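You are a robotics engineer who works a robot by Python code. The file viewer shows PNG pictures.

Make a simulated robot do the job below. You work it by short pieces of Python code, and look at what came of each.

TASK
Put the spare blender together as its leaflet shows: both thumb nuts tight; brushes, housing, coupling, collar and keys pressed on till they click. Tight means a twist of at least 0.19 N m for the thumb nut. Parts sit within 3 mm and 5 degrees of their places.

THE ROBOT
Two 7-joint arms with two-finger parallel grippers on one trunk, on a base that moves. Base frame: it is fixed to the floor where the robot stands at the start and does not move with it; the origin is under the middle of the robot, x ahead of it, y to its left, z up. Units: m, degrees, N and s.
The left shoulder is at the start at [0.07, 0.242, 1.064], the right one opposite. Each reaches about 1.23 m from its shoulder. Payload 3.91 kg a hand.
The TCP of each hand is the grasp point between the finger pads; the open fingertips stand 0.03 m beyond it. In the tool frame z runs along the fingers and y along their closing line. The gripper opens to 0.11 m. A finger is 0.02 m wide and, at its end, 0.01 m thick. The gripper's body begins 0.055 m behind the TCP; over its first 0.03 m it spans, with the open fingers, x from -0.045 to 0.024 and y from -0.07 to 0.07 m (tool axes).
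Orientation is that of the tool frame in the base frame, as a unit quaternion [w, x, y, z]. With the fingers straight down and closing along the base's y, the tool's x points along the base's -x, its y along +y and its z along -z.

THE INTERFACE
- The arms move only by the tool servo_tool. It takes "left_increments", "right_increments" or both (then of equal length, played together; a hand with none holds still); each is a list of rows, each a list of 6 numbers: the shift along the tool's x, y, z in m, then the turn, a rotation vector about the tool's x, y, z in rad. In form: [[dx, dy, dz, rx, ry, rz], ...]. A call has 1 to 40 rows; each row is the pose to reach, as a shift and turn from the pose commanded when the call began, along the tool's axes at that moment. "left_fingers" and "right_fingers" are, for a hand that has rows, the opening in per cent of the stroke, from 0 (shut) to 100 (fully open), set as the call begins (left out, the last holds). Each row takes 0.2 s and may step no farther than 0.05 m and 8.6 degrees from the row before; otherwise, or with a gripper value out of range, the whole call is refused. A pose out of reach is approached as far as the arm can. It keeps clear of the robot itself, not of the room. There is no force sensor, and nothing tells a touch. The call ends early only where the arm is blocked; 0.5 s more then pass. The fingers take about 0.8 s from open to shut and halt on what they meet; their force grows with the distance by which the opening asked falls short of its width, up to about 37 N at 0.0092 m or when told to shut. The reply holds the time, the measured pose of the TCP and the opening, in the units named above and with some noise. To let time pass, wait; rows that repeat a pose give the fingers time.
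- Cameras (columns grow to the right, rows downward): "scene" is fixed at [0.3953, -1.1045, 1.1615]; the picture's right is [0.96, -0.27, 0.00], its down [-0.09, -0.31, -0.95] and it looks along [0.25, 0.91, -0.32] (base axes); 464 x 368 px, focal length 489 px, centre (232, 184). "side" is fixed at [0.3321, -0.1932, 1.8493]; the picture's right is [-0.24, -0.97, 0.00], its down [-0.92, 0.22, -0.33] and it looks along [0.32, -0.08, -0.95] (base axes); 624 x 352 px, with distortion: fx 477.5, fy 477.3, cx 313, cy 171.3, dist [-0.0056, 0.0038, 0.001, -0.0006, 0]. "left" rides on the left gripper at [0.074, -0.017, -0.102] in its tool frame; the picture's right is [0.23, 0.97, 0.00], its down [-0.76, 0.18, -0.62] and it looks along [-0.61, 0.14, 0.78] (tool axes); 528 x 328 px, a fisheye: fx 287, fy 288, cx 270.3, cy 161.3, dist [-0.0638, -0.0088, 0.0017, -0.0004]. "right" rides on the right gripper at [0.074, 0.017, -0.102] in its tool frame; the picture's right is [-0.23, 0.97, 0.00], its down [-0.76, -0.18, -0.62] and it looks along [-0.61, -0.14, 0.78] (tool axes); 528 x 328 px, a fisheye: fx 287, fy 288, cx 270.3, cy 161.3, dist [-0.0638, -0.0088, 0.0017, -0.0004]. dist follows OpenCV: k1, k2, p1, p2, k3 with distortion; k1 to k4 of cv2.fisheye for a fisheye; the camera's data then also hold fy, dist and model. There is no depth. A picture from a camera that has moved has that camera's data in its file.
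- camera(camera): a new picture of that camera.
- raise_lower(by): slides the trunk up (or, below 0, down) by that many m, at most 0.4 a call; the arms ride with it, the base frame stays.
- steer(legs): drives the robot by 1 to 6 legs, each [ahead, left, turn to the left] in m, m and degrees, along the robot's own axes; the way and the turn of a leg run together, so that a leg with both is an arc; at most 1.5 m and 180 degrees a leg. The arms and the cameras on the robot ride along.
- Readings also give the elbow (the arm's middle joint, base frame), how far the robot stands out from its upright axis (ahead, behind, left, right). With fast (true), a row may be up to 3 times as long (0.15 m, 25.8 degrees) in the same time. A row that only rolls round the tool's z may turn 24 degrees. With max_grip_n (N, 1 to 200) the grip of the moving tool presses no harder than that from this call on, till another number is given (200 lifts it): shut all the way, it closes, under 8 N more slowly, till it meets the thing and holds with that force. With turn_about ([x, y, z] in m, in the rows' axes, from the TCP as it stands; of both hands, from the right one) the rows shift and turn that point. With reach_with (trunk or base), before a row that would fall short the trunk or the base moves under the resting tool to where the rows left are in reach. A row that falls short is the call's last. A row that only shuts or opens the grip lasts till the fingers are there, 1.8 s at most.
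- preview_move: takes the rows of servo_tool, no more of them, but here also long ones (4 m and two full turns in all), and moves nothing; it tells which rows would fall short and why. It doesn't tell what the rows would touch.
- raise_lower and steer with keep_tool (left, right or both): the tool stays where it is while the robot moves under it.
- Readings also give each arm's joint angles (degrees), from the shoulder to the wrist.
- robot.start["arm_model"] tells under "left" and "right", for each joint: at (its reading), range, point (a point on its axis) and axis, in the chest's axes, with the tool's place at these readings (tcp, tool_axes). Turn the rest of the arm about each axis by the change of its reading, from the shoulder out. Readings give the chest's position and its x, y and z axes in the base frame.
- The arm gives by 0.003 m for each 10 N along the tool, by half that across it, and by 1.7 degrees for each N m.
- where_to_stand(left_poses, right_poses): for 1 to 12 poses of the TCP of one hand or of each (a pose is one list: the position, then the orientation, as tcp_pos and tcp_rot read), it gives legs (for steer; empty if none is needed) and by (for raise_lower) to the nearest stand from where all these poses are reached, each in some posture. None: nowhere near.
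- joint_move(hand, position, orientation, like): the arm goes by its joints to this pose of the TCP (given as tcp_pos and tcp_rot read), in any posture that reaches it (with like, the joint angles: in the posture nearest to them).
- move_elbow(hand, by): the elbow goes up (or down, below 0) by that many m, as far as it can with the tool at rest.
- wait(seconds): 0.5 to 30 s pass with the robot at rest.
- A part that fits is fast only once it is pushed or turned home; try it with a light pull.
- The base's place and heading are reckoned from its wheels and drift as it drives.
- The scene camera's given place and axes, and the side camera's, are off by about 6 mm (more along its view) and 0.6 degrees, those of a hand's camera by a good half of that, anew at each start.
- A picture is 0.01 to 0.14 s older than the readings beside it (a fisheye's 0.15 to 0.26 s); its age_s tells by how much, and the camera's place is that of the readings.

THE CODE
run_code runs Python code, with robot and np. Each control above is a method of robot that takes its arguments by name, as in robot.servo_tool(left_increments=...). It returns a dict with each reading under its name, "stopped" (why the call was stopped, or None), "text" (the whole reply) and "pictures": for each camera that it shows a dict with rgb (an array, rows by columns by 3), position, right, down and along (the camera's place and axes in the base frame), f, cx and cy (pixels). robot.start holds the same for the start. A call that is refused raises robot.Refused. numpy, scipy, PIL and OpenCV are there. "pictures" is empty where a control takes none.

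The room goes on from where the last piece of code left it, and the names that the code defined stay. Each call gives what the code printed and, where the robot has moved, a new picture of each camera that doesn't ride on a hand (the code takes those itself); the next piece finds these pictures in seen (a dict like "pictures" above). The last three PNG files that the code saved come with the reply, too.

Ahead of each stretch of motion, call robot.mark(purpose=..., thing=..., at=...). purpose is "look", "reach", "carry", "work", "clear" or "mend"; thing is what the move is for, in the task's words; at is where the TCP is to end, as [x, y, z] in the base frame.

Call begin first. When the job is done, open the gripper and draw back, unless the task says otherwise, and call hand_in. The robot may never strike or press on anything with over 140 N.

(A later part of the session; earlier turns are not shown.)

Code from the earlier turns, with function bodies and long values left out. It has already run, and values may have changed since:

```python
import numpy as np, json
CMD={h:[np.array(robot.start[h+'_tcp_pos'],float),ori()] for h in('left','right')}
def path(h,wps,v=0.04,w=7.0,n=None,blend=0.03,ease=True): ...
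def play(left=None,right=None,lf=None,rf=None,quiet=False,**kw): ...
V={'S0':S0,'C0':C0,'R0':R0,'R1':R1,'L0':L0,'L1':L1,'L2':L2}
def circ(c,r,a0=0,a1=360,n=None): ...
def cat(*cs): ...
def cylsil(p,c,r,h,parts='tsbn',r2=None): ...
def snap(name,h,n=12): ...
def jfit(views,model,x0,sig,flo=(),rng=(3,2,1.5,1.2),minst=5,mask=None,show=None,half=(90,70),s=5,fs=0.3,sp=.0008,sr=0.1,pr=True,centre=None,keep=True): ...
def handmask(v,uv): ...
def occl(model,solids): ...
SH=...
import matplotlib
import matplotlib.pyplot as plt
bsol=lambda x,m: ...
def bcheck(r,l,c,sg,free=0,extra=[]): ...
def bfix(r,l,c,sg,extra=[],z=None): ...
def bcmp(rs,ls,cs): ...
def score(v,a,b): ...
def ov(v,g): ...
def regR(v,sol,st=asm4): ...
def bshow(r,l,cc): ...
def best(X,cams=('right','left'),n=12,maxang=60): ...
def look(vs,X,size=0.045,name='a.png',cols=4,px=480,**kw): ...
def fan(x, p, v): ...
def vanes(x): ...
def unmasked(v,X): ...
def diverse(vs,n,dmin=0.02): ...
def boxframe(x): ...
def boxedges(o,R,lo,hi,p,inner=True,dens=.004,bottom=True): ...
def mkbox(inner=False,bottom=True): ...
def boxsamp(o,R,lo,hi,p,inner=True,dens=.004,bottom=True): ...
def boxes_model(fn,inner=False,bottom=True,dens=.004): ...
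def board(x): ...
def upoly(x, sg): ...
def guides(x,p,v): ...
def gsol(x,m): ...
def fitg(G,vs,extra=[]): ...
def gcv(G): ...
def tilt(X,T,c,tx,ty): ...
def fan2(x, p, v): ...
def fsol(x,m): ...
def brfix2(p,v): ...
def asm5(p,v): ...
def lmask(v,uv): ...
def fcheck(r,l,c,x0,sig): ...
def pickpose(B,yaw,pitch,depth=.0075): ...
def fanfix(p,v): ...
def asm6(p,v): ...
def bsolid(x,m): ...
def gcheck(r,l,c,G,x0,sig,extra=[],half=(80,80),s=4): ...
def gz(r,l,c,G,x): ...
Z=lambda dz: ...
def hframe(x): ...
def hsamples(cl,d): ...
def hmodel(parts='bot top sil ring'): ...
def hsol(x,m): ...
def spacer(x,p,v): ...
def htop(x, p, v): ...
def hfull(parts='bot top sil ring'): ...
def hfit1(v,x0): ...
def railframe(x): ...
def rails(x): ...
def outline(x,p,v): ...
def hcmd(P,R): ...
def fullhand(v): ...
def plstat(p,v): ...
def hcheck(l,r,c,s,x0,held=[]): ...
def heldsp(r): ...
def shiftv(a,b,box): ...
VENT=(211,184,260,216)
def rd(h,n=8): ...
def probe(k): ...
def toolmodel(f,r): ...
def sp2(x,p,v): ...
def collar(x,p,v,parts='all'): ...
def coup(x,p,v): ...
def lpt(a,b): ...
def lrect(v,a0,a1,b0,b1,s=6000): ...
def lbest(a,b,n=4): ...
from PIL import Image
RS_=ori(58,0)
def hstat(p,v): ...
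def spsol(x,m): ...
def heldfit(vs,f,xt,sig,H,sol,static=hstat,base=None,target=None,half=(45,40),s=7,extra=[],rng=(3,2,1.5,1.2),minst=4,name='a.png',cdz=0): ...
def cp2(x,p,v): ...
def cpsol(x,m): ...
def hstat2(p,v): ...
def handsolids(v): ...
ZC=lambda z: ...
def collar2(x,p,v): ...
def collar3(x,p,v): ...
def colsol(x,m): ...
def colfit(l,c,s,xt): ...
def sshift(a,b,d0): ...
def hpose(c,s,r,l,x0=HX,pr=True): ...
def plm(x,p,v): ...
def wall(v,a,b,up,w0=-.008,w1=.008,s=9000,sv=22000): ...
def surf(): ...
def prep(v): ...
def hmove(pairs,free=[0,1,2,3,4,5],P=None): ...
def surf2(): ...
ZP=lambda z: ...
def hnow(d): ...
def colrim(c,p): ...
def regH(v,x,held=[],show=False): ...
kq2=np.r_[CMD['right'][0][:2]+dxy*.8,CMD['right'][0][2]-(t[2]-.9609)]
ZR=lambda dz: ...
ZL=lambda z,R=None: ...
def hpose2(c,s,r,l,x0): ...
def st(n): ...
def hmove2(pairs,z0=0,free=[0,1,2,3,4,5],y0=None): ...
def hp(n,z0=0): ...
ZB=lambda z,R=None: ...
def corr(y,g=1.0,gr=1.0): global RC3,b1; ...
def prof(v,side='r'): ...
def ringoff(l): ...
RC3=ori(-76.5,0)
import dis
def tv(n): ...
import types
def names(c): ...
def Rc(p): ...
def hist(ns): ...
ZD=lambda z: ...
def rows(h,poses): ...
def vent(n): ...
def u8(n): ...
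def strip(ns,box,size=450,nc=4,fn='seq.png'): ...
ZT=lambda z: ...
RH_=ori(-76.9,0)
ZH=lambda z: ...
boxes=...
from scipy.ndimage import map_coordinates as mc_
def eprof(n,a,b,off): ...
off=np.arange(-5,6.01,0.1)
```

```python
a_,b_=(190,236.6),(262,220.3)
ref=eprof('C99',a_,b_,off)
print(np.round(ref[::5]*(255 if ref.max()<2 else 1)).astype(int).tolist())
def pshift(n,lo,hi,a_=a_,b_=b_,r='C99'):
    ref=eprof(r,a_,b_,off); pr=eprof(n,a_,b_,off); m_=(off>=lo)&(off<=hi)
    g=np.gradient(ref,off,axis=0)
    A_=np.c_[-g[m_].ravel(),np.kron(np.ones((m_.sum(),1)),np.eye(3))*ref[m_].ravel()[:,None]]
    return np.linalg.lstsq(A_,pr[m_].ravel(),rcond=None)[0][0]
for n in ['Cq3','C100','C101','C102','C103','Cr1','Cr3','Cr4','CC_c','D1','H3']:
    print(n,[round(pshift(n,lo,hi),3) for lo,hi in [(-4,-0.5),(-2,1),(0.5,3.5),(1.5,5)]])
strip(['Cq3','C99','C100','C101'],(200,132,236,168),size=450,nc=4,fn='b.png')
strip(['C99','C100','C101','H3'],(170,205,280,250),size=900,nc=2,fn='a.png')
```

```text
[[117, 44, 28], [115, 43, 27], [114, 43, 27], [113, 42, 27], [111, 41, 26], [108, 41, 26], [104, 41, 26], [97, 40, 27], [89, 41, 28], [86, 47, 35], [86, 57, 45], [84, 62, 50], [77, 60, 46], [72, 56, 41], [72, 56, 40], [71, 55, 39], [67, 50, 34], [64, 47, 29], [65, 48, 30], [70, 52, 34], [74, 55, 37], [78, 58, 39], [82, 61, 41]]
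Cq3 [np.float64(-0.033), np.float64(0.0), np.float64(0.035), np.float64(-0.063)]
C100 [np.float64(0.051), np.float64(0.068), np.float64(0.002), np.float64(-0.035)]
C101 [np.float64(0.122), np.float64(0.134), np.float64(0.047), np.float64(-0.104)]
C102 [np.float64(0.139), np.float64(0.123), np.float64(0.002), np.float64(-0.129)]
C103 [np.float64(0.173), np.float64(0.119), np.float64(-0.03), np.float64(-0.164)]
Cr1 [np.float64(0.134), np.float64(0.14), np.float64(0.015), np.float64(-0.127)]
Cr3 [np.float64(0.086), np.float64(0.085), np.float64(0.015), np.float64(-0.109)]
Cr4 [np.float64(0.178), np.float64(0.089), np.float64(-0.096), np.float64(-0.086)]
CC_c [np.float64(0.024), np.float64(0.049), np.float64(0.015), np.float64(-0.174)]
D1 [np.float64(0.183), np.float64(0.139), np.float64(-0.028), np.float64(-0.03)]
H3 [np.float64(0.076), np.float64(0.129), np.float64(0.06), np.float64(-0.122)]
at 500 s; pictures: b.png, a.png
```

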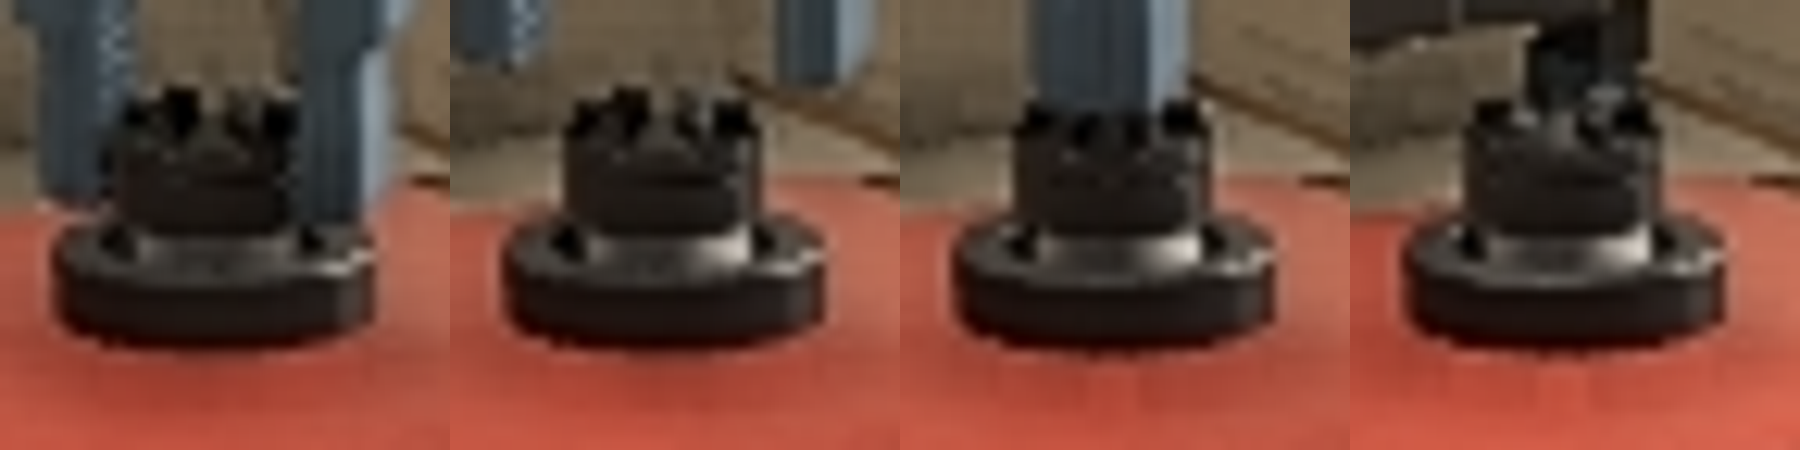

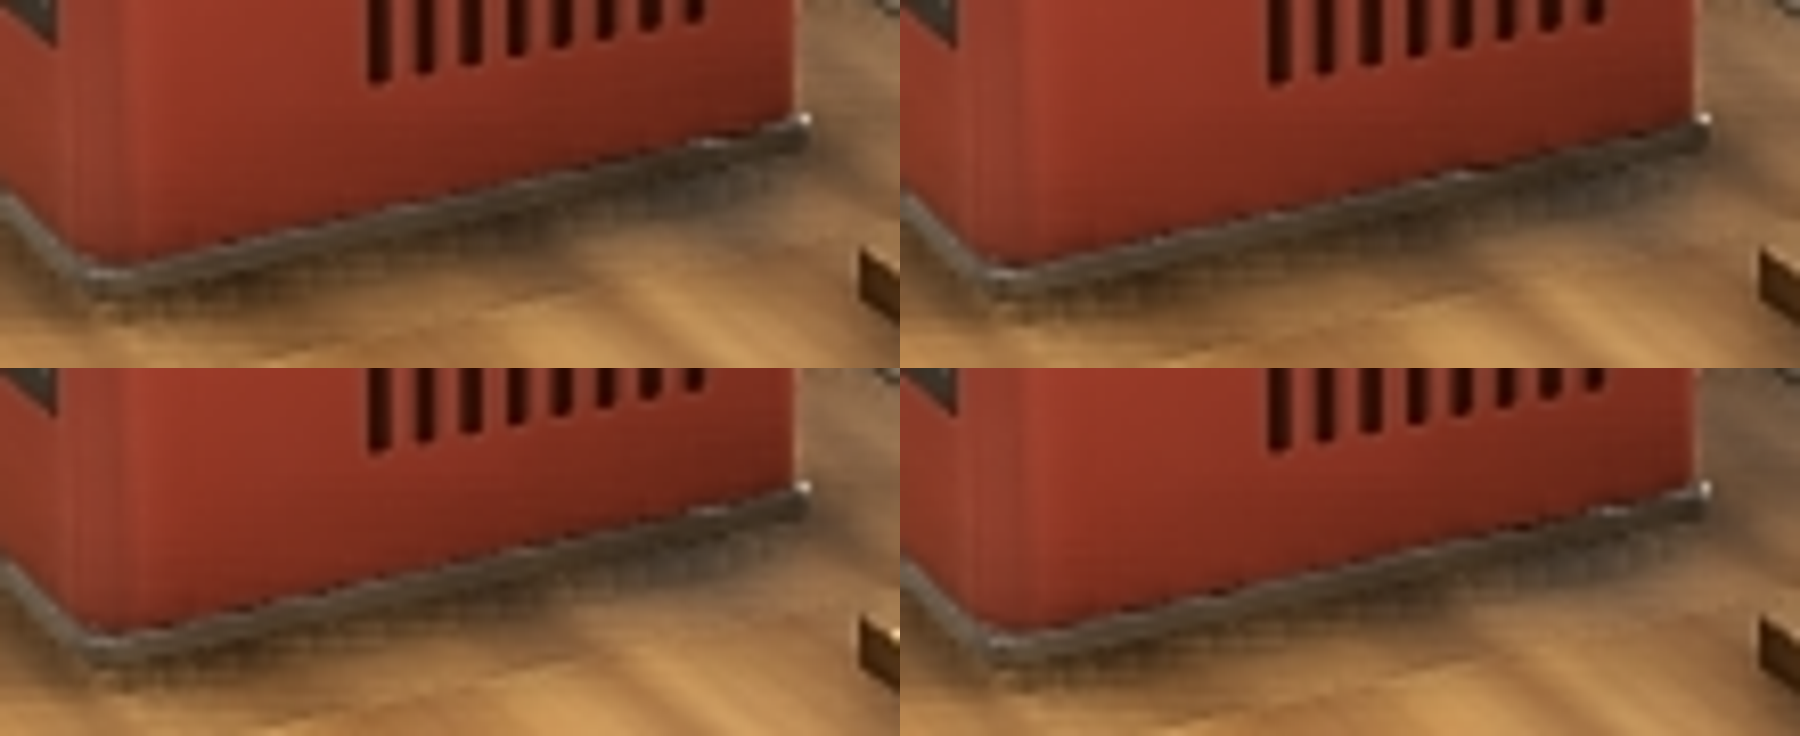

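```python
LBL=(152,176,182,206)
def sig(n,show=True):
    snap(n,'scene'); a=shiftv('H3',n,VENT)
    try: b=shiftv('H3',n,LBL)
    except Exception: b=np.array([9,9.])
    ok=np.abs(a).max()<0.035
    if show: print('    sig',n,np.round(a,2),np.round(b,2),'LATCHED' if ok else 'off')
    return ok
robot.mark(purpose='work',thing='housing',at=[0.6238,-0.1886,0.948])
z=.946
for N,dz in [(7,.0025),(10,.002)]:
    z+=dz
    play(left=path('left',[ZH(z)],n=2,ease=False)+[ZH(z)],max_grip_n=N)
    ok=sig('I_%g'%N); snap('LI_%g'%N,'left')
    if not ok: break
```

```text
left t=501.4 pos [ 0.6233 -0.1875  0.9447] err mm [-0.5  1.1 -3.8] ypr [-77.09  -0.23   0.11] rerr [ 0.25 -0.05 -0.19] w 0.0507 q [99.5, 11.8, -91.3, 104.8, 98.5, -88.3, 15.8] 
    sig I_7 [-0. -0.] [ 0.   -0.01] LATCHED
LI_7 cam-tcp [ 0.6223 -0.1878  0.9442] [-77.03  -0.14   0.14] read [ 0.6233 -0.1875  0.9447] [-77.09  -0.23   0.11]
left t=502.2 pos [ 0.6224 -0.1886  0.9476] err mm [-1.4  0.  -2.9] ypr [-77.09  -0.3    0.2 ] rerr [ 0.34 -0.12 -0.19] w 0.0506 q [99.6, 11.7, -91.2, 104.6, 98.7, -88.5, 15.8] 
    sig I_10 [ 0.14 -1.03] [ 0.15 -0.8 ] off
LI_10 cam-tcp [ 0.6231 -0.1894  0.9473] [-76.98  -0.21   0.22] read [ 0.6224 -0.1886  0.9476] [-77.09  -0.3    0.2 ]
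at 502 s; pictures: scene, side
```

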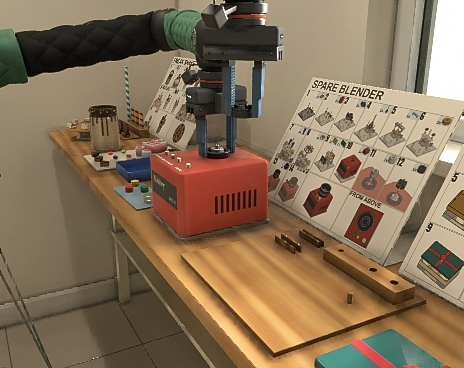

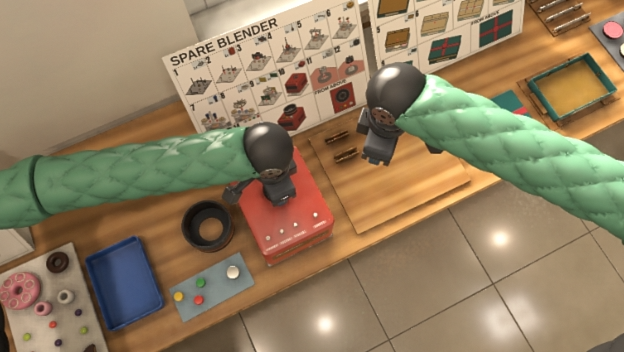

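```python
robot.mark(purpose='mend',thing='housing',at=[0.6238,-0.1886,0.9435])
play(left=path('left',[ZH(.9455)],n=2,ease=False),max_grip_n=3); sig('J0'); hp('J0')
play(left=path('left',[ZH(.9395)],n=3,ease=False)); ok=sig('J1'); hp('J1')
```

```text
left t=502.9 pos [ 0.6237 -0.1885  0.9455] err mm [-0.1  0.1  0. ] ypr [-76.93   0.25   0.05] rerr [-0.23 -0.11 -0.03] w 0.0508 q [99.3, 11.8, -91.1, 104.8, 98.4, -88.2, 15.8] 
    sig J0 [-0.15 -0.34] [-0.08  0.07] off
   housing dX dY dz rollX pitchY yaw [-0.09 -0.12  0.91  0.02 -0.27 -0.02]
left t=503.8 pos [ 0.6226 -0.1872  0.9424] err mm [-1.2  1.4  2.9] ypr [-76.93  -0.07   0.09] rerr [ 0.09 -0.07 -0.03] w 0.0508 q [99.1, 11.8, -91.3, 104.6, 98.3, -88.2, 15.7] 
    sig J1 [-0.01  0.03] [0.01 0.  ] LATCHED
   housing dX dY dz rollX pitchY yaw [-0.01 -0.03  0.11 -0.   -0.01 -0.03]
at 504 s; pictures: scene, side
```

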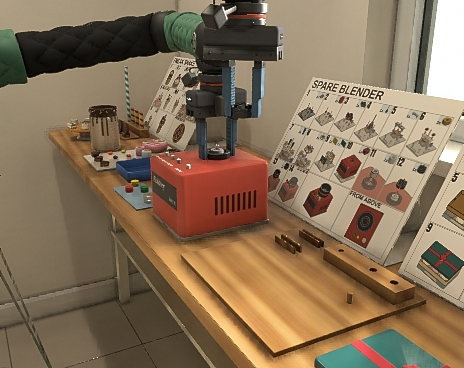

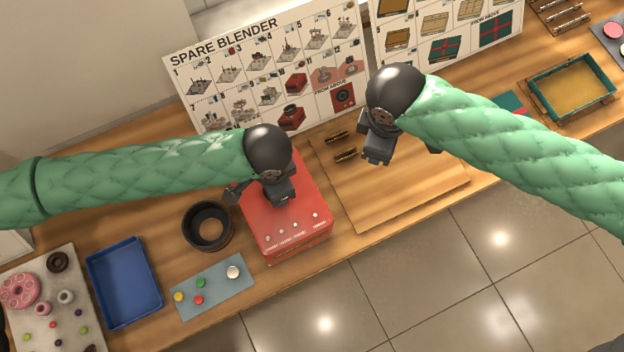

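```python
robot.mark(purpose='clear',thing='housing',at=[0.6238,-0.1886,0.975])
play(left=[ZH(.944),ZH(.948),ZH(.96),ZH(.975)],lf=0.068,max_grip_n=200)
ok=sig('J2')
```

```text
left t=504.9 pos [ 0.6215 -0.1861  0.9737] err mm [-2.3  2.5 -1.3] ypr [-76.93  -0.07   0.09] rerr [ 0.09 -0.07 -0.03] w 0.0678 q [101.2, 11.8, -89.9, 104.2, 100.7, -89.4, 15.3] 
    sig J2 [-0.01  0.01] [ 0.   -0.01] LATCHED
at 505 s; pictures: scene, side
```

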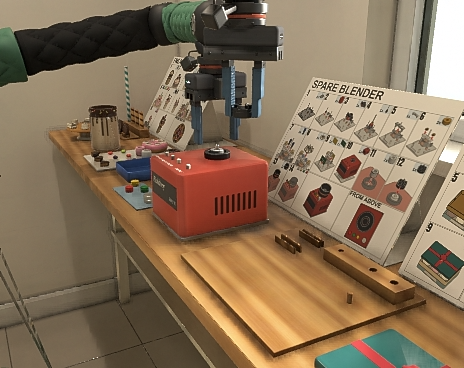

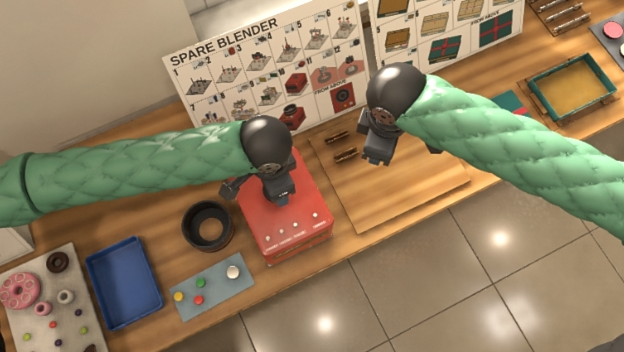

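```python
robot.mark(purpose='carry',thing='coupling',at=list(kq2))
cp_=np.array([0.6094,-0.0263,0.0])
wl=path('left',[(np.array([0.611,-0.04,0.98]),RC3),ZT(.895)],v=0.04,blend=0.04)
wr=[tuple(CMD['right'])]*3+path('right',[ZR(.045),ZR(.016)],v=0.035,blend=0.02)
print(len(wl),len(wr))
play(left=wl,right=wr+[wr[-1]],lf=0.11)
snap('R150','right'); snap('L150','left'); sig('K0')
o=Image.new('RGB',(1800,600))
for i,n in enumerate(['R147','R150']): o.paste(Image.fromarray(u8(n)[60:210,165:390]).resize((900,600),Image.BICUBIC),(900*i,0))
o.save('a.png')
```

```text
8 12
left t=507.9 pos [ 0.6097 -0.0251  0.8927] err mm [ 0.3  1.2 -2.3] ypr [-76.44  -0.18  -0.14] rerr [0.14 0.18 0.06] w 0.1099 q [96.1, 29.1, -93.6, 119.0, 93.9, -87.0, 13.0] 
right t=507.9 pos [ 0.6231 -0.1882  0.9749] err mm [ 1.4  0.8 -1.8] ypr [57.9  -0.15  0.21] rerr [-0.01  0.26 -0.1 ] w 0.0306 q [-42.6, 137.9, 46.1, 123.8, 114.8, -66.4, 5.2] 
R150 cam-tcp [ 0.6221 -0.1889  0.9746] [57.86 -0.08  0.21] read [ 0.6231 -0.1882  0.9749] [57.9  -0.15  0.21]
L150 cam-tcp [ 0.6074 -0.0266  0.894 ] [-76.59  -0.17  -0.01] read [ 0.6097 -0.0251  0.8927] [-76.44  -0.18  -0.14]
    sig K0 [-0.01  0.  ] [0.02 0.01] LATCHED
at 508 s; pictures: scene, side, a.png
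```

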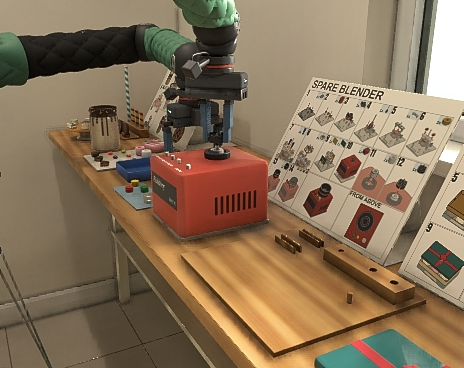

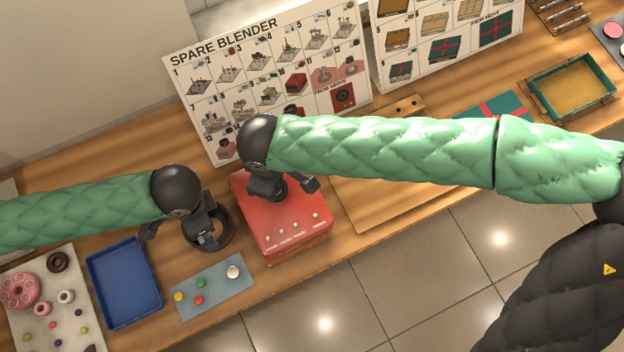

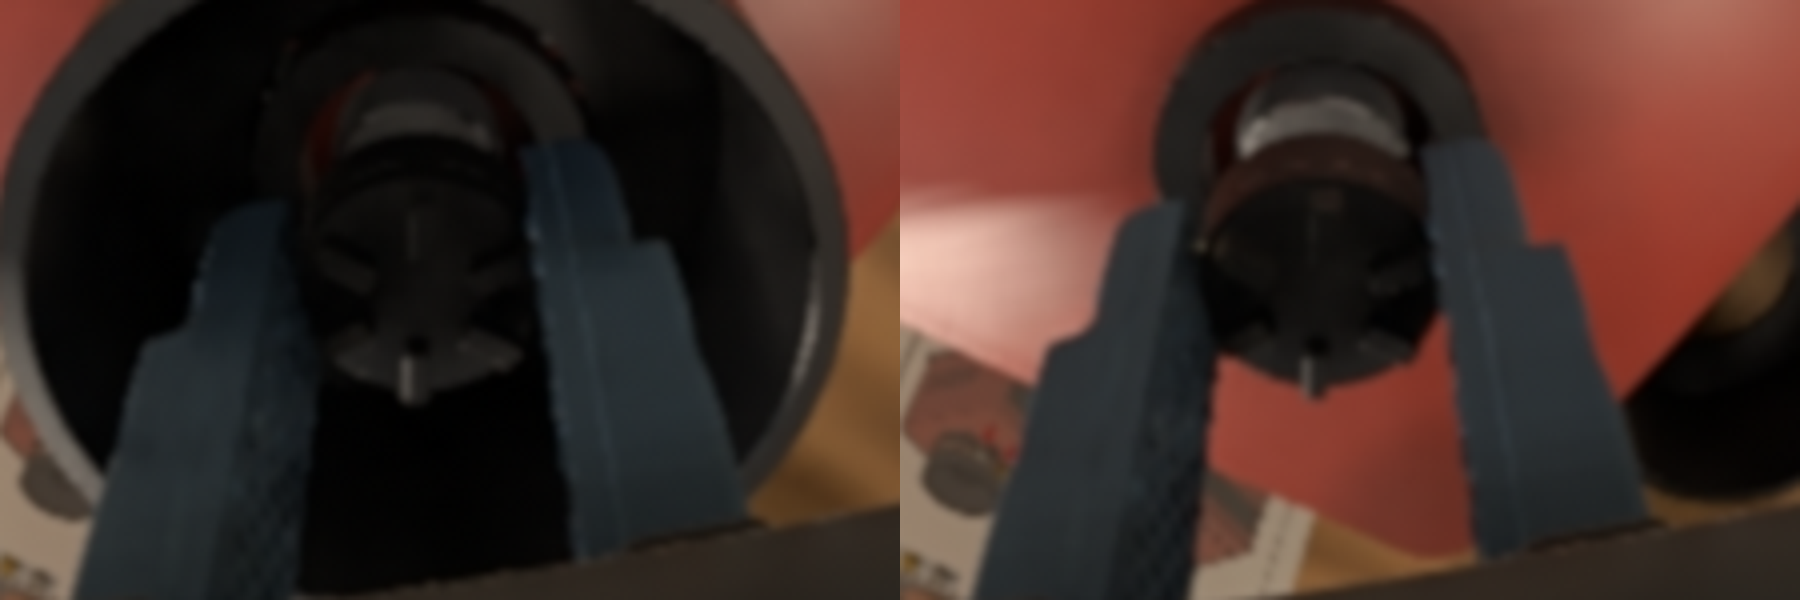

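```python
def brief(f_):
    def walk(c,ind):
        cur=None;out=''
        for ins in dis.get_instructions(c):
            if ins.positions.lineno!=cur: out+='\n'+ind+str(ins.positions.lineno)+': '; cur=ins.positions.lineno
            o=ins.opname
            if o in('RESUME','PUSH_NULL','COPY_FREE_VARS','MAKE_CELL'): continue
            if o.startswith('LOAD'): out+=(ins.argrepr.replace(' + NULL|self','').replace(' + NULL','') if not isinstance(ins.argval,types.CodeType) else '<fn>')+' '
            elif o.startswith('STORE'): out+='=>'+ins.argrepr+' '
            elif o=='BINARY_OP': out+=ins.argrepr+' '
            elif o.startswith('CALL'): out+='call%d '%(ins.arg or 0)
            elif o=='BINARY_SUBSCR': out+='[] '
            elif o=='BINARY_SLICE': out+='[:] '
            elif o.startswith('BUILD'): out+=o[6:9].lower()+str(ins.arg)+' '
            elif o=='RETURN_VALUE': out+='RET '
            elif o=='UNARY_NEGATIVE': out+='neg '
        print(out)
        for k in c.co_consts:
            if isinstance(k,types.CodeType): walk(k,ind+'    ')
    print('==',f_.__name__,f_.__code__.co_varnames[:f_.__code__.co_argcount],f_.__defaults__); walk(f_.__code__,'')
for f_ in [regH,heldfit,coup,hstat,toolmodel]: brief(f_)
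```

```text
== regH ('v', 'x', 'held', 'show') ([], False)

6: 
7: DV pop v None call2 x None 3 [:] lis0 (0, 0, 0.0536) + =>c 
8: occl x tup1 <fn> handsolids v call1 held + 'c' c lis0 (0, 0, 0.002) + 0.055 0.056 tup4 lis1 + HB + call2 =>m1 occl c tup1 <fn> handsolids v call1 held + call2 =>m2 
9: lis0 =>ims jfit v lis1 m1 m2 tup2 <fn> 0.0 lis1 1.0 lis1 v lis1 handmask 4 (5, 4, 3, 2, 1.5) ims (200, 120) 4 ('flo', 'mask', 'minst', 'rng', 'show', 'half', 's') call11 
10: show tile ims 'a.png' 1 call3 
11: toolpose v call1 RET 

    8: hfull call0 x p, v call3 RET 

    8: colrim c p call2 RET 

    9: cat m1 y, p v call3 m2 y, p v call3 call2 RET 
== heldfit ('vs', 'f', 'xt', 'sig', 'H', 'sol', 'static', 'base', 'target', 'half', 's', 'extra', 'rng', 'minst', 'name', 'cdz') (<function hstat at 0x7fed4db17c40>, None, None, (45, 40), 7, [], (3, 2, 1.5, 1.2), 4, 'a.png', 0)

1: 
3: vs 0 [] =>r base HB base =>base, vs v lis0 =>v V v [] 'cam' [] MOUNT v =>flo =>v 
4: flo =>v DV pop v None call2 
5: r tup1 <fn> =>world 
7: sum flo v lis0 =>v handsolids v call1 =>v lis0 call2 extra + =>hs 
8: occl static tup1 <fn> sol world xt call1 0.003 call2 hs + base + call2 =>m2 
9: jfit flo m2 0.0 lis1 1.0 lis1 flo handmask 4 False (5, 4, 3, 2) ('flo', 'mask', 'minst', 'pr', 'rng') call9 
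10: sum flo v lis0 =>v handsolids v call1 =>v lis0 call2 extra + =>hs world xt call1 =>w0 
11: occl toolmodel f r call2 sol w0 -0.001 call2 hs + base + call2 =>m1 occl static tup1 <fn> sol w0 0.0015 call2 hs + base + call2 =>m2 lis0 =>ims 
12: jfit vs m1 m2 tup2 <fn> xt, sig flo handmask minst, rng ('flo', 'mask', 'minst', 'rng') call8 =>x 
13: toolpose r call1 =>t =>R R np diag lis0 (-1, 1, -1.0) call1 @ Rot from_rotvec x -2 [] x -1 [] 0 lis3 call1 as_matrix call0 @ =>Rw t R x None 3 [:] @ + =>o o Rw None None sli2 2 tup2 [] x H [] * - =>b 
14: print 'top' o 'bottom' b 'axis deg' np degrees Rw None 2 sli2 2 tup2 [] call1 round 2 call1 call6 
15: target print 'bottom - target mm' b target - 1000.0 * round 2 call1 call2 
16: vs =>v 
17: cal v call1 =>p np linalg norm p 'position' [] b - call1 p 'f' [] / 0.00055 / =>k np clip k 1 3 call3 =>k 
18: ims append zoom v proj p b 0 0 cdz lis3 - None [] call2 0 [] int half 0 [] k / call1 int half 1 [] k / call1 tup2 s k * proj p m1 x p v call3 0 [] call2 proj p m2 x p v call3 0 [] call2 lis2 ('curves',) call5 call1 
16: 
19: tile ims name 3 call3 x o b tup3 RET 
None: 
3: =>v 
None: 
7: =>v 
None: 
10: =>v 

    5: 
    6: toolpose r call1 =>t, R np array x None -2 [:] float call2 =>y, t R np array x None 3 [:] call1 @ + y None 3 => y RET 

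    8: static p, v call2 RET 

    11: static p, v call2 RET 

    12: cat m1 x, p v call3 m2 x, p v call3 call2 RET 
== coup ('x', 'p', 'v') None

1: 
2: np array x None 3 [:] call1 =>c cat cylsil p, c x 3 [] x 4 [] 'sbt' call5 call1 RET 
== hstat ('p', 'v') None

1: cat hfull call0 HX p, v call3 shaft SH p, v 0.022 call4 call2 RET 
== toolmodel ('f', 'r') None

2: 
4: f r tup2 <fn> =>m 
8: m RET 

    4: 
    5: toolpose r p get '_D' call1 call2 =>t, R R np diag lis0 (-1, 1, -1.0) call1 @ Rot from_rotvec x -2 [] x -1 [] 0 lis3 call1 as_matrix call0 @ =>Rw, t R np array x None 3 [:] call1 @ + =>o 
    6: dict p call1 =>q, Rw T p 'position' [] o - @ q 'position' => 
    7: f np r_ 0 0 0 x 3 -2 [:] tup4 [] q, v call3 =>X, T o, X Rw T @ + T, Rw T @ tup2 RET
at 508 s; pictures: none, as the robot has not moved
```

```python
for f_ in [jfit,circ,cylsil,cat,occl,handmask,cpsol,hfull]: brief(f_)
```

```text
== jfit ('views', 'model', 'x0', 'sig', 'flo', 'rng', 'minst', 'mask', 'show', 'half', 's', 'fs', 'sp', 'sr', 'pr', 'centre', 'keep') ((), (3, 2, 1.5, 1.2), 5, None, None, (90, 70), 5, 0.3, 0.0008, 0.1, True, None, True)

2: 
4: np array x0 float call2 =>x0 np array sig float call2 =>sig sig 0 =>fr x0 copy call0 =>x fr sum call0 =>nf 
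5: views v map0 =>v v DV get v np zeros 6 call1 call2 copy call0 =>v =>D map0 =>Dp 
6: flo =>v 
7: toolpose0 v call1 =>t =>R V v [] 'meas' [] =>m np r_ m 0 [] t - 2 / Rot from_matrix m 1 [] R T @ call1 as_rotvec call0 2 / tup2 [] Dp v => 
8: v DV Dp v [] copy call0 D v => 
6: 
9: np r_ sp lis1 3 * np radians sr call1 lis1 3 * tup2 [] =>ps6 
10: rng =>rg 
11: map0 =>dat 
12: views =>v 
13: cal v None D call3 =>p model x p v call3 =>X =>T proj p X call2 =>uv proj p X 0.0001 T * + call2 uv - =>tg tg np linalg norm tg 1 ('axis',) call2 None None sli2 None tup2 [] 1e-12 + /= =>tg 
14: np c_ tg None None sli2 1 tup2 [] neg tg None None sli2 0 tup2 [] tup2 [] =>nr edges p uv nr rg call4 =>off =>st p 'rgb' [] shape None 2 [:] =>H =>W 
15: st minst uv None None sli2 0 tup2 [] 2 & uv None None sli2 0 tup2 [] W 3 - & uv None None sli2 1 tup2 [] 2 & uv None None sli2 1 tup2 [] H 3 - & =>ok 
16: mask ok mask v uv call2 &= =>ok 
17: uv off None None sli2 None tup2 [] nr * + nr ok np sqrt np minimum st 30 call2 30 / call1 tup4 dat v => 
12: 
18: (False,) D Dp dat flo fr fs model nf ps6 sig views x x0 tup13 <fn> =>res 
26: np concatenate x fr [] lis1 flo v lis0 =>v D v [] =>v + call1 =>z0 np concatenate sig fr [] lis1 ps6 lis1 len flo call1 * + call1 =>xs 
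27: least_squares res z0 xs 25 ('x_scale', 'max_nfev') call4 =>so so x None nf [:] x fr => 
28: enumerate flo call1 =>i =>v so x nf 6 i * + nf 6 i * + 6 + [:] D v => 
10: 
29: keep 
30: flo =>v D v [] DV v => 
31: res so x True call2 =>rr np sqrt np diag np linalg inv so jac T so jac @ call1 call1 call1 =>sd 
32: pr 
33: print 'fit' x round 5 call1 tolist call0 'sd' sd None nf [:] 1000.0 * round 2 call1 tolist call0 zip views rr call2 v r lis0 =>v =>r v len r call1 len r call1 round float np median abs r call1 call1 fs * call1 2 call2 None tup3 =>r =>v call5 
34: enumerate flo call1 =>i =>v 
35: toolpose v D call2 =>t =>R print '  ' v 'tcp' t ypr R call1 round 2 call1 'sd' sd nf 6 i * + nf 6 i * + 3 + [:] 1000.0 * round 2 call1 '-cam' D v [] None 3 [:] 1000.0 * round 1 call1 '-read' t V v [] 'meas' [] 0 [] - 1000.0 * round 1 call1 '-cmd' V v [] get 'cmd' call1 t V v [] 'cmd' [] 0 [] - 1000.0 * round 1 call1 '' call13 
34: 
36: show 
37: views =>v 
38: cal v None D call3 =>p proj p model x p v call3 0 [] call2 =>uv uv dat v [] 2 [] [] =>u 
39: len u call1 show append zoom v centre u max 0 call1 u min 0 call1 + 2 / proj p centre call2 half, s u lis1 ('curves',) call5 call1 
37: 
40: x RET 
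None: 
5: =>v 
None: 
26: =>v 
None: 
33: =>r =>v 

    18: 
    19: x copy call0 =>y, z None nf [:] y fr => lis0 =>o dict D call1 =>DD 
    20: enumerate flo call1 =>i, v z nf 6 i * + nf 6 i * + 6 + [:] DD, v => 
    21: views =>v 
    22: cal v None DD call3 =>p, DD p '_D' => dat v [] =>e, nr =>ok, w proj p model y, p v call3 0 [] call2 =>uv, o append uv, e - nr * sum 1 call1 w * ok [] fs / call1 
    21: 
    23: det o RET 
    24: o r lis0 =>r np sign r call1 1.5 * np sqrt np log1p r 1.5 / 2 ** call1 call1 * 0.6 * =>o =>r 
    25: np concatenate o, z None nf [:] x0 fr [] - sig fr [] / lis1 + flo v lis0 =>v, DD v [] Dp v [] - ps6 / =>v + call1 RET 
    None: 
    24: =>r 
    None: 
    25: =>v 
== circ ('c', 'r', 'a0', 'a1', 'n') (0, 360, None)

17: 
18: n max 6 int abs a1, a0 - call1 10 / call1 call2 =>n np radians np linspace a0, a1 n abs a1, a0 - call1 359 ('endpoint',) call4 call1 =>a 
19: np asarray c call1 r np c_ np cos a call1 np sin a call1 0 a * tup3 [] * + np c_ np sin a call1 neg np cos a call1 0 a * tup3 [] tup2 RET 
== cylsil ('p', 'c', 'r', 'h', 'parts', 'r2') ('tsbn', None)

24: 
26: p 'position' [] c - =>d np degrees np arctan2 d 1 [] d 0 [] call2 call1 =>az np degrees np arccos min r np hypot d 0 [] d 1 [] call2 / 0.95 call2 call1 call1 =>al 
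27: lis0 =>cs np asarray c call1 =>c, r2 r =>r2 
28: 't' parts cs append circ c, r az 90 + az 270 + 20 call5 call1 
29: 'n' parts cs append circ c, r az 70 - az 70 + 12 call5 call1 
30: 'b' parts cs append circ c, h EZ * - r2, az 70 - az 70 + 14 call5 call1 
31: (('l', -1), ('r', 1)) =>key, sg 
32: 's' parts key, parts 
33: np radians az, sg al * + call1 =>a np array np cos a call1 np sin a call1 0 lis3 call1 =>e, cs append seg c, r e * + 0.1 h * EZ * - c, r2 e * + 0.9 h * EZ * - 8 call3 call1 
31: 
34: cat cs call0 RET 
== cat () None

23: np vstack cs c lis0 =>c, c 0 [] =>c call1 np vstack cs c lis0 =>c, c 1 [] =>c call1 tup2 RET 
None: 
23: =>c 
None: 
23: =>c 
== occl ('model', 'solids') None

23: 
25: map0 =>cache 
26: cache model solids tup3 <fn> =>m 
32: m RET 

    26: 
    27: model x, p v call3 =>X, T 
    28: v cache visible p, X callable solids call1 solids x call1 solids call3 cache v => 
    29: cache v [] =>k 
    30: k sum call0 0 np arange len X call1 call1 1 =>k 
    31: X, k [] T, k [] tup2 RET 
== handmask ('v', 'uv') None

42: 
43: V v [] =>p 
44: p 'cam' [] MOUNT np ones len uv call1 bool call2 RET 
45: '_hm' p 
46: p get 'w' 0.11 call2 =>w np zeros p 'rgb' [] shape None 2 [:] np uint8 call2 =>m 
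47: (-0.045, 0.026) x y z lis0 =>x (-0.075, 0.075) =>y (-0.085, -0.054) =>z, x y, z tup3 =>z =>y =>x lis1 =>boxes 
48: (1, -1) =>sg 
49: boxes append (-0.0105, 0.0105) x y z lis0 =>x (0, 0.0105) =>y (0.0305, 0.01) =>z, x sg, w 2 / y + * z tup3 =>z =>y =>x call1 
50: boxes append (-0.012, 0.012) x y z lis0 =>x (0, 0.016) =>y (0.012, -0.055) =>z, x sg, w 2 / y + * z tup3 =>z =>y =>x call1 
48: 
51: boxes 1 None [:] =>b 
52: cv2 fillConvexPoly m cv2 convexHull np round tproj v np array b call1 call2 call1 astype np int32 call1 call1 1 call3 
51: 
53: p 'cam' [] 'right' np array 110 228 lis2 447 174 lis2 470 230 lis2 500 328 lis2 60 328 lis2 85 275 lis2 lis6 call1 np array 95 175 lis2 443 226 lis2 462 270 lis2 476 328 lis2 43 328 lis2 56 215 lis2 78 165 lis2 lis7 call1 =>poly 
54: p 'cam' [] 'right' (98, 226) poly 0 => 
55: cv2 fillPoly m, poly astype np int32 call1 lis1 1 call3 
56: cv2 dilate m np ones (7, 7) np uint8 call2 call2 p '_hm' => 
57: p '_hm' [] =>m np clip np round uv call1 astype int call1 0 m shape 1 [] 1 - m shape 0 [] 1 - lis2 call3 =>u, m u None None sli2 1 tup2 [] u None None sli2 0 tup2 [] tup2 [] 0 RET 
None: 
47: =>z =>y =>x 
None: 
49: =>z =>y =>x 
None: 
50: =>z =>y =>x 
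== cpsol ('x', 'm') None

6: 'c' np array x None 3 [:] call1 0 0 m lis3 + x 3 [] m + x 4 [] 2 m * + tup4 lis1 RET 
== hfull ('parts',) ('bot top sil ring',)

13: 
14: hmodel parts call1 =>m m tup1 <fn> RET 

    14: cat m x, p v call3 htop x, p v call3 call2 RET
at 508 s; pictures: none, as the robot has not moved
```

```python
res=heldfit(['R150','K0'],coup,[0,0,0.0177,0.0155,0.0134,0,0],[.001,.001,.0004,.0003,.0004,.005,.005],4,cpsol,target=SH[:3])
print(SH)
```

```text
fit [-0.00064, 0.00012, 0.01769, 0.0157, 0.01352, 0.00013, -0.00011] sd [0.21, 0.19, 0.3, 0.12, 0.32, 4.96, 4.94] [('R150', 143, 0.15), ('K0', 333, 0.22)]
   R150 tcp [ 0.6231 -0.1893  0.9741] [57.83 -0.23  0.2 ] sd [0.12 0.13 0.14] -cam [ 1.  -0.4 -0.5] -read [ 0.  -1.1 -0.8] -cmd [ 1.4 -0.3 -2.6]
top [ 0.6233 -0.1887  0.9564] bottom [ 0.6232 -0.1887  0.9429] axis deg [0.3  0.08]
bottom - target mm [0.33 1.04 5.98]
[ 0.6229 -0.1898  0.9369 -0.0067  0.0018  0.004 ]
at 508 s; pictures: a.png
```

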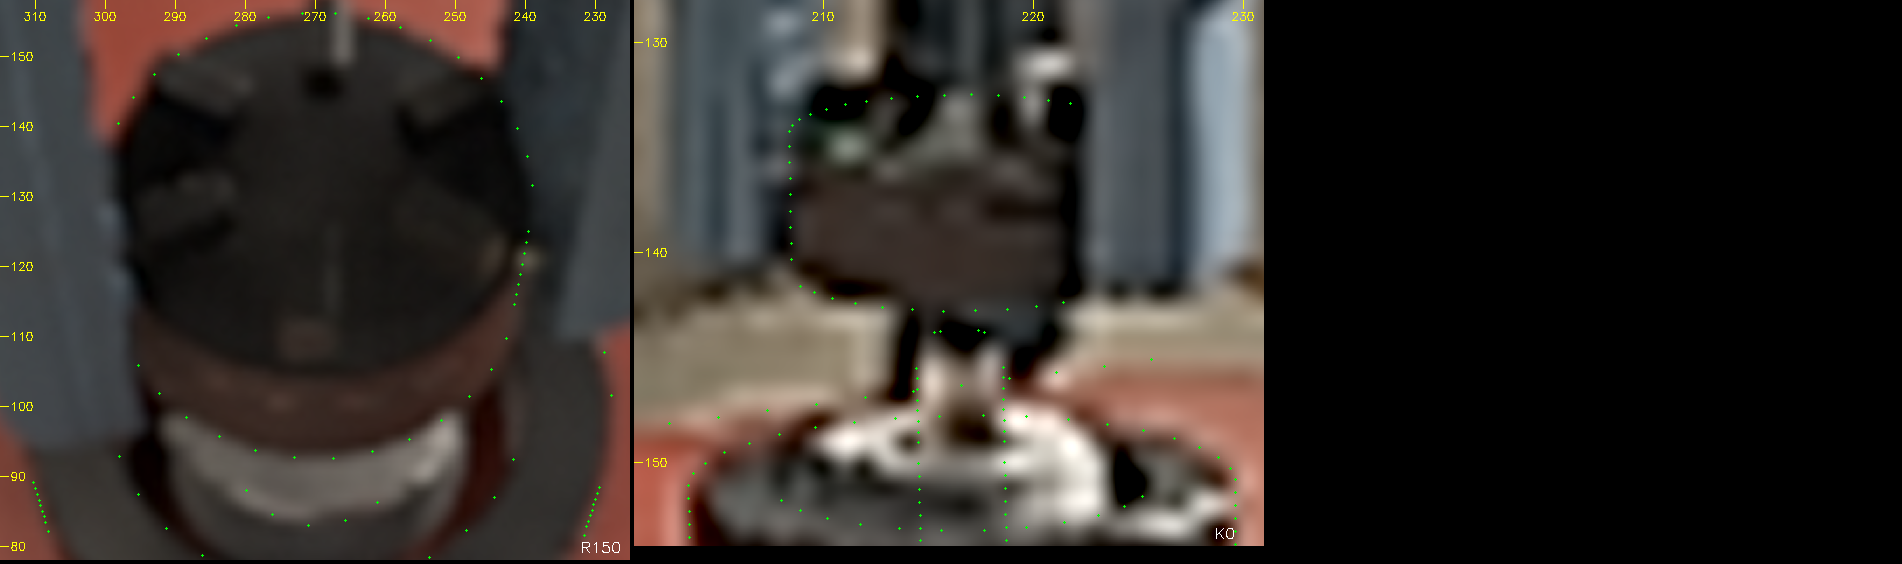

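```python
kq3=np.array([0.6215,-0.1896,0.9607]); ZR=lambda dz:(kq3+[0,0,dz],RS_)
play(right=path('right',[ZR(.0125),ZR(.0065)],n=4)+[ZR(.0065)])
snap('R151','right'); sig('K1')
res=heldfit(['R151','K1'],coup,[-.0006,0.0001,0.0177,0.0157,0.0135,0,0],[.0003,.0003,.0003,.0002,.0003,.005,.005],4,cpsol,target=SH[:3])
```

```text
right t=509.1 pos [ 0.6226 -0.1898  0.9661] err mm [ 1.1 -0.2 -1.1] ypr [57.9  -0.15  0.21] rerr [-0.01  0.26 -0.1 ] w 0.0306 q [-43.1, 138.0, 45.6, 124.0, 114.1, -65.7, 5.4] 
R151 cam-tcp [ 0.6221 -0.1904  0.9656] [57.97 -0.06  0.17] read [ 0.6226 -0.1898  0.9661] [57.9  -0.15  0.21]
    sig K1 [-0.01  0.  ] [0.01 0.  ] LATCHED
fit [-0.00069, 0.00013, 0.0177, 0.01571, 0.01362, 0.0005, -0.00113] sd [0.16, 0.17, 0.22, 0.1, 0.25, 4.92, 4.89] [('R151', 126, 0.18), ('K1', 325, 0.25)]
   R151 tcp [ 0.6228 -0.1906  0.966 ] [57.82 -0.22  0.19] sd [0.13 0.12 0.14] -cam [ 0.6 -0.2  0.5] -read [ 0.2 -0.8 -0.1] -cmd [ 1.3 -1.  -1.2]
top [ 0.6229 -0.19    0.9483] bottom [ 0.6229 -0.19    0.9347] axis deg [0.27 0.01]
bottom - target mm [ 0.02 -0.22 -2.21]
at 509 s; pictures: scene, side, a.png
```

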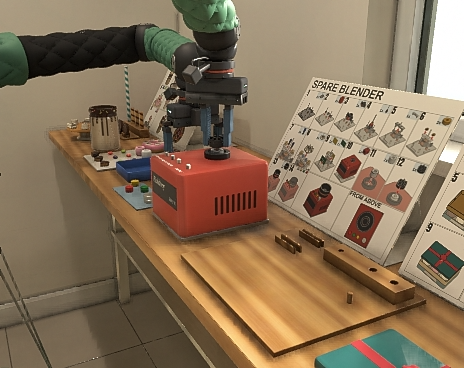

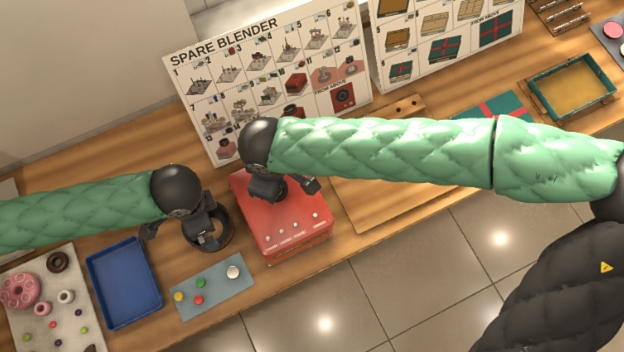

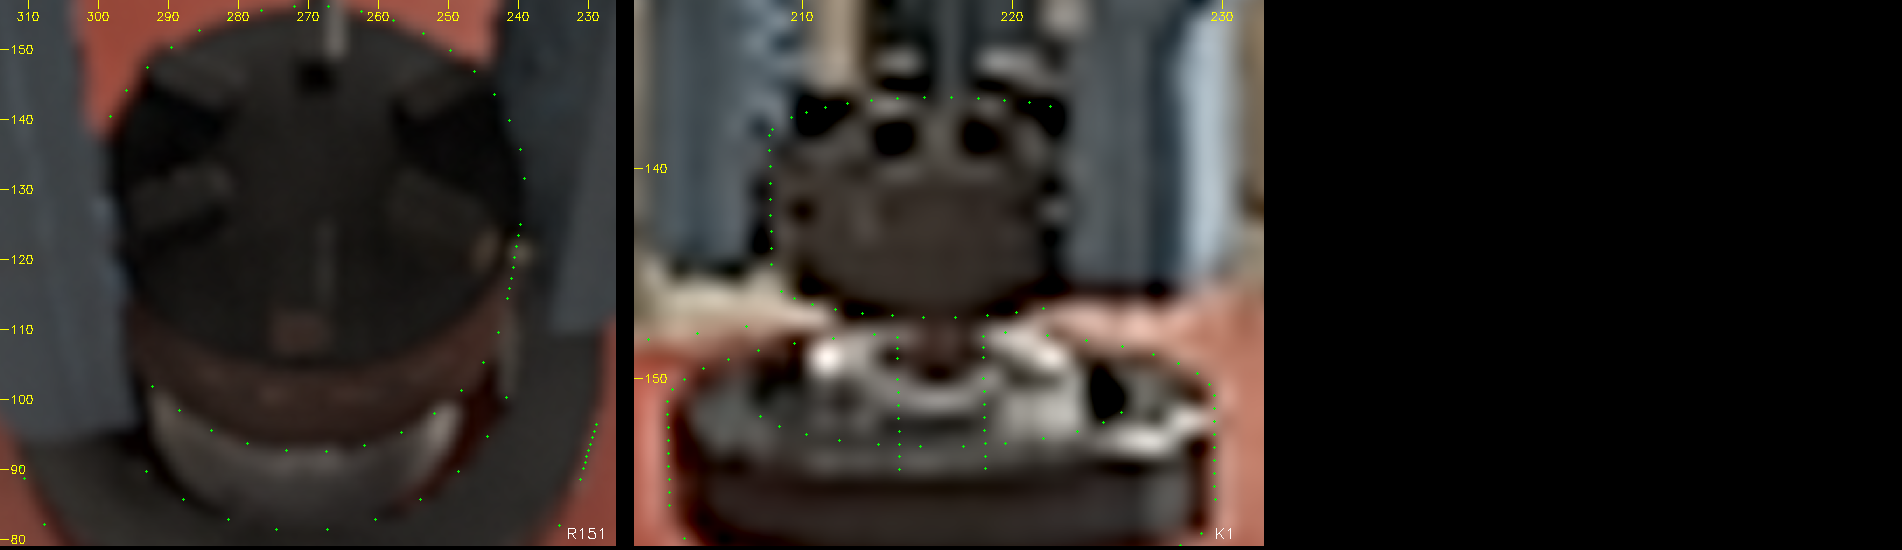

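```python
robot.mark(purpose='work',thing='coupling',at=[0.623,-0.19,0.9585])
kq3=np.array([0.6216,-0.1892,0.9607])
for i,(dz,n_) in enumerate([(-.002,4),(-.007,3)]):
    play(right=path('right',[ZR(dz)],n=n_,ease=False))
    snap('R15%d'%(2+i),'right'); sig('K%d'%(2+i))
    res=heldfit(['R15%d'%(2+i),'K%d'%(2+i)],coup,[-.0006,0.0001,0.0177,0.0157,0.0135,0,0],[.0003,.0003,.0006,.0002,.0002,.005,.005],4,cpsol,target=SH[:3],name='a%d.png'%i)
```

```text
right t=510.2 pos [ 0.6234 -0.189   0.9601] err mm [1.8 0.2 1.4] ypr [57.9  -0.2   0.11] rerr [-0.11  0.2  -0.1 ] w 0.0306 q [-43.7, 137.9, 45.8, 124.1, 113.5, -65.6, 5.9] 
R152 cam-tcp [ 0.6221 -0.1898  0.9599] [57.91  0.01  0.14] read [ 0.6234 -0.189   0.9601] [57.9  -0.2   0.11]
    sig K2 [-0.01  0.01] [0.02 0.01] LATCHED
fit [-0.00057, 4e-05, 0.01756, 0.01571, 0.01354, 0.0001, -0.00051] sd [0.19, 0.17, 0.28, 0.1, 0.19, 4.93, 4.89] [('R152', 119, 0.22), ('K2', 303, 0.22)]
   R152 tcp [ 0.623  -0.1894  0.96  ] [57.87 -0.21  0.14] sd [0.13 0.12 0.14] -cam [0.9 0.4 0.1] -read [-0.4 -0.4 -0.1] -cmd [ 1.4 -0.2  1.3]
top [ 0.6232 -0.1889  0.9424] bottom [ 0.6231 -0.189   0.9289] axis deg [0.21 0.07]
bottom - target mm [ 0.27  0.82 -8.06]
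right t=511.3 pos [ 0.6232 -0.1902  0.9587] err mm [ 1.6 -1.   5. ] ypr [58.15 -0.1   0.06] rerr [-0.06  0.1   0.15] w 0.0306 q [-43.8, 138.0, 45.7, 124.1, 113.2, -65.4, 5.9] 
R153 cam-tcp [ 0.6238 -0.1896  0.9596] [57.95  0.04  0.01] read [ 0.6232 -0.1902  0.9587] [58.15 -0.1   0.06]
    sig K3 [-0.02  0.03] [0.02 0.01] LATCHED
fit [-0.00068, 8e-05, 0.01774, 0.01576, 0.01352, -0.00019, -0.0002] sd [0.19, 0.17, 0.27, 0.1, 0.18, 4.92, 4.87] [('R153', 122, 0.26), ('K3', 294, 0.21)]
   R153 tcp [ 0.6231 -0.1898  0.9587] [57.93 -0.16  0.05] sd [0.13 0.12 0.14] -cam [-0.7 -0.2 -0.9] -read [-0.1  0.4  0. ] -cmd [ 1.5 -0.6  5. ]
top [ 0.6234 -0.1892  0.941 ] bottom [ 0.6234 -0.1892  0.9275] axis deg [0.11 0.11]
bottom - target mm [ 0.51  0.53 -9.44]
at 511 s; pictures: scene, side, a0.png, a1.png
```

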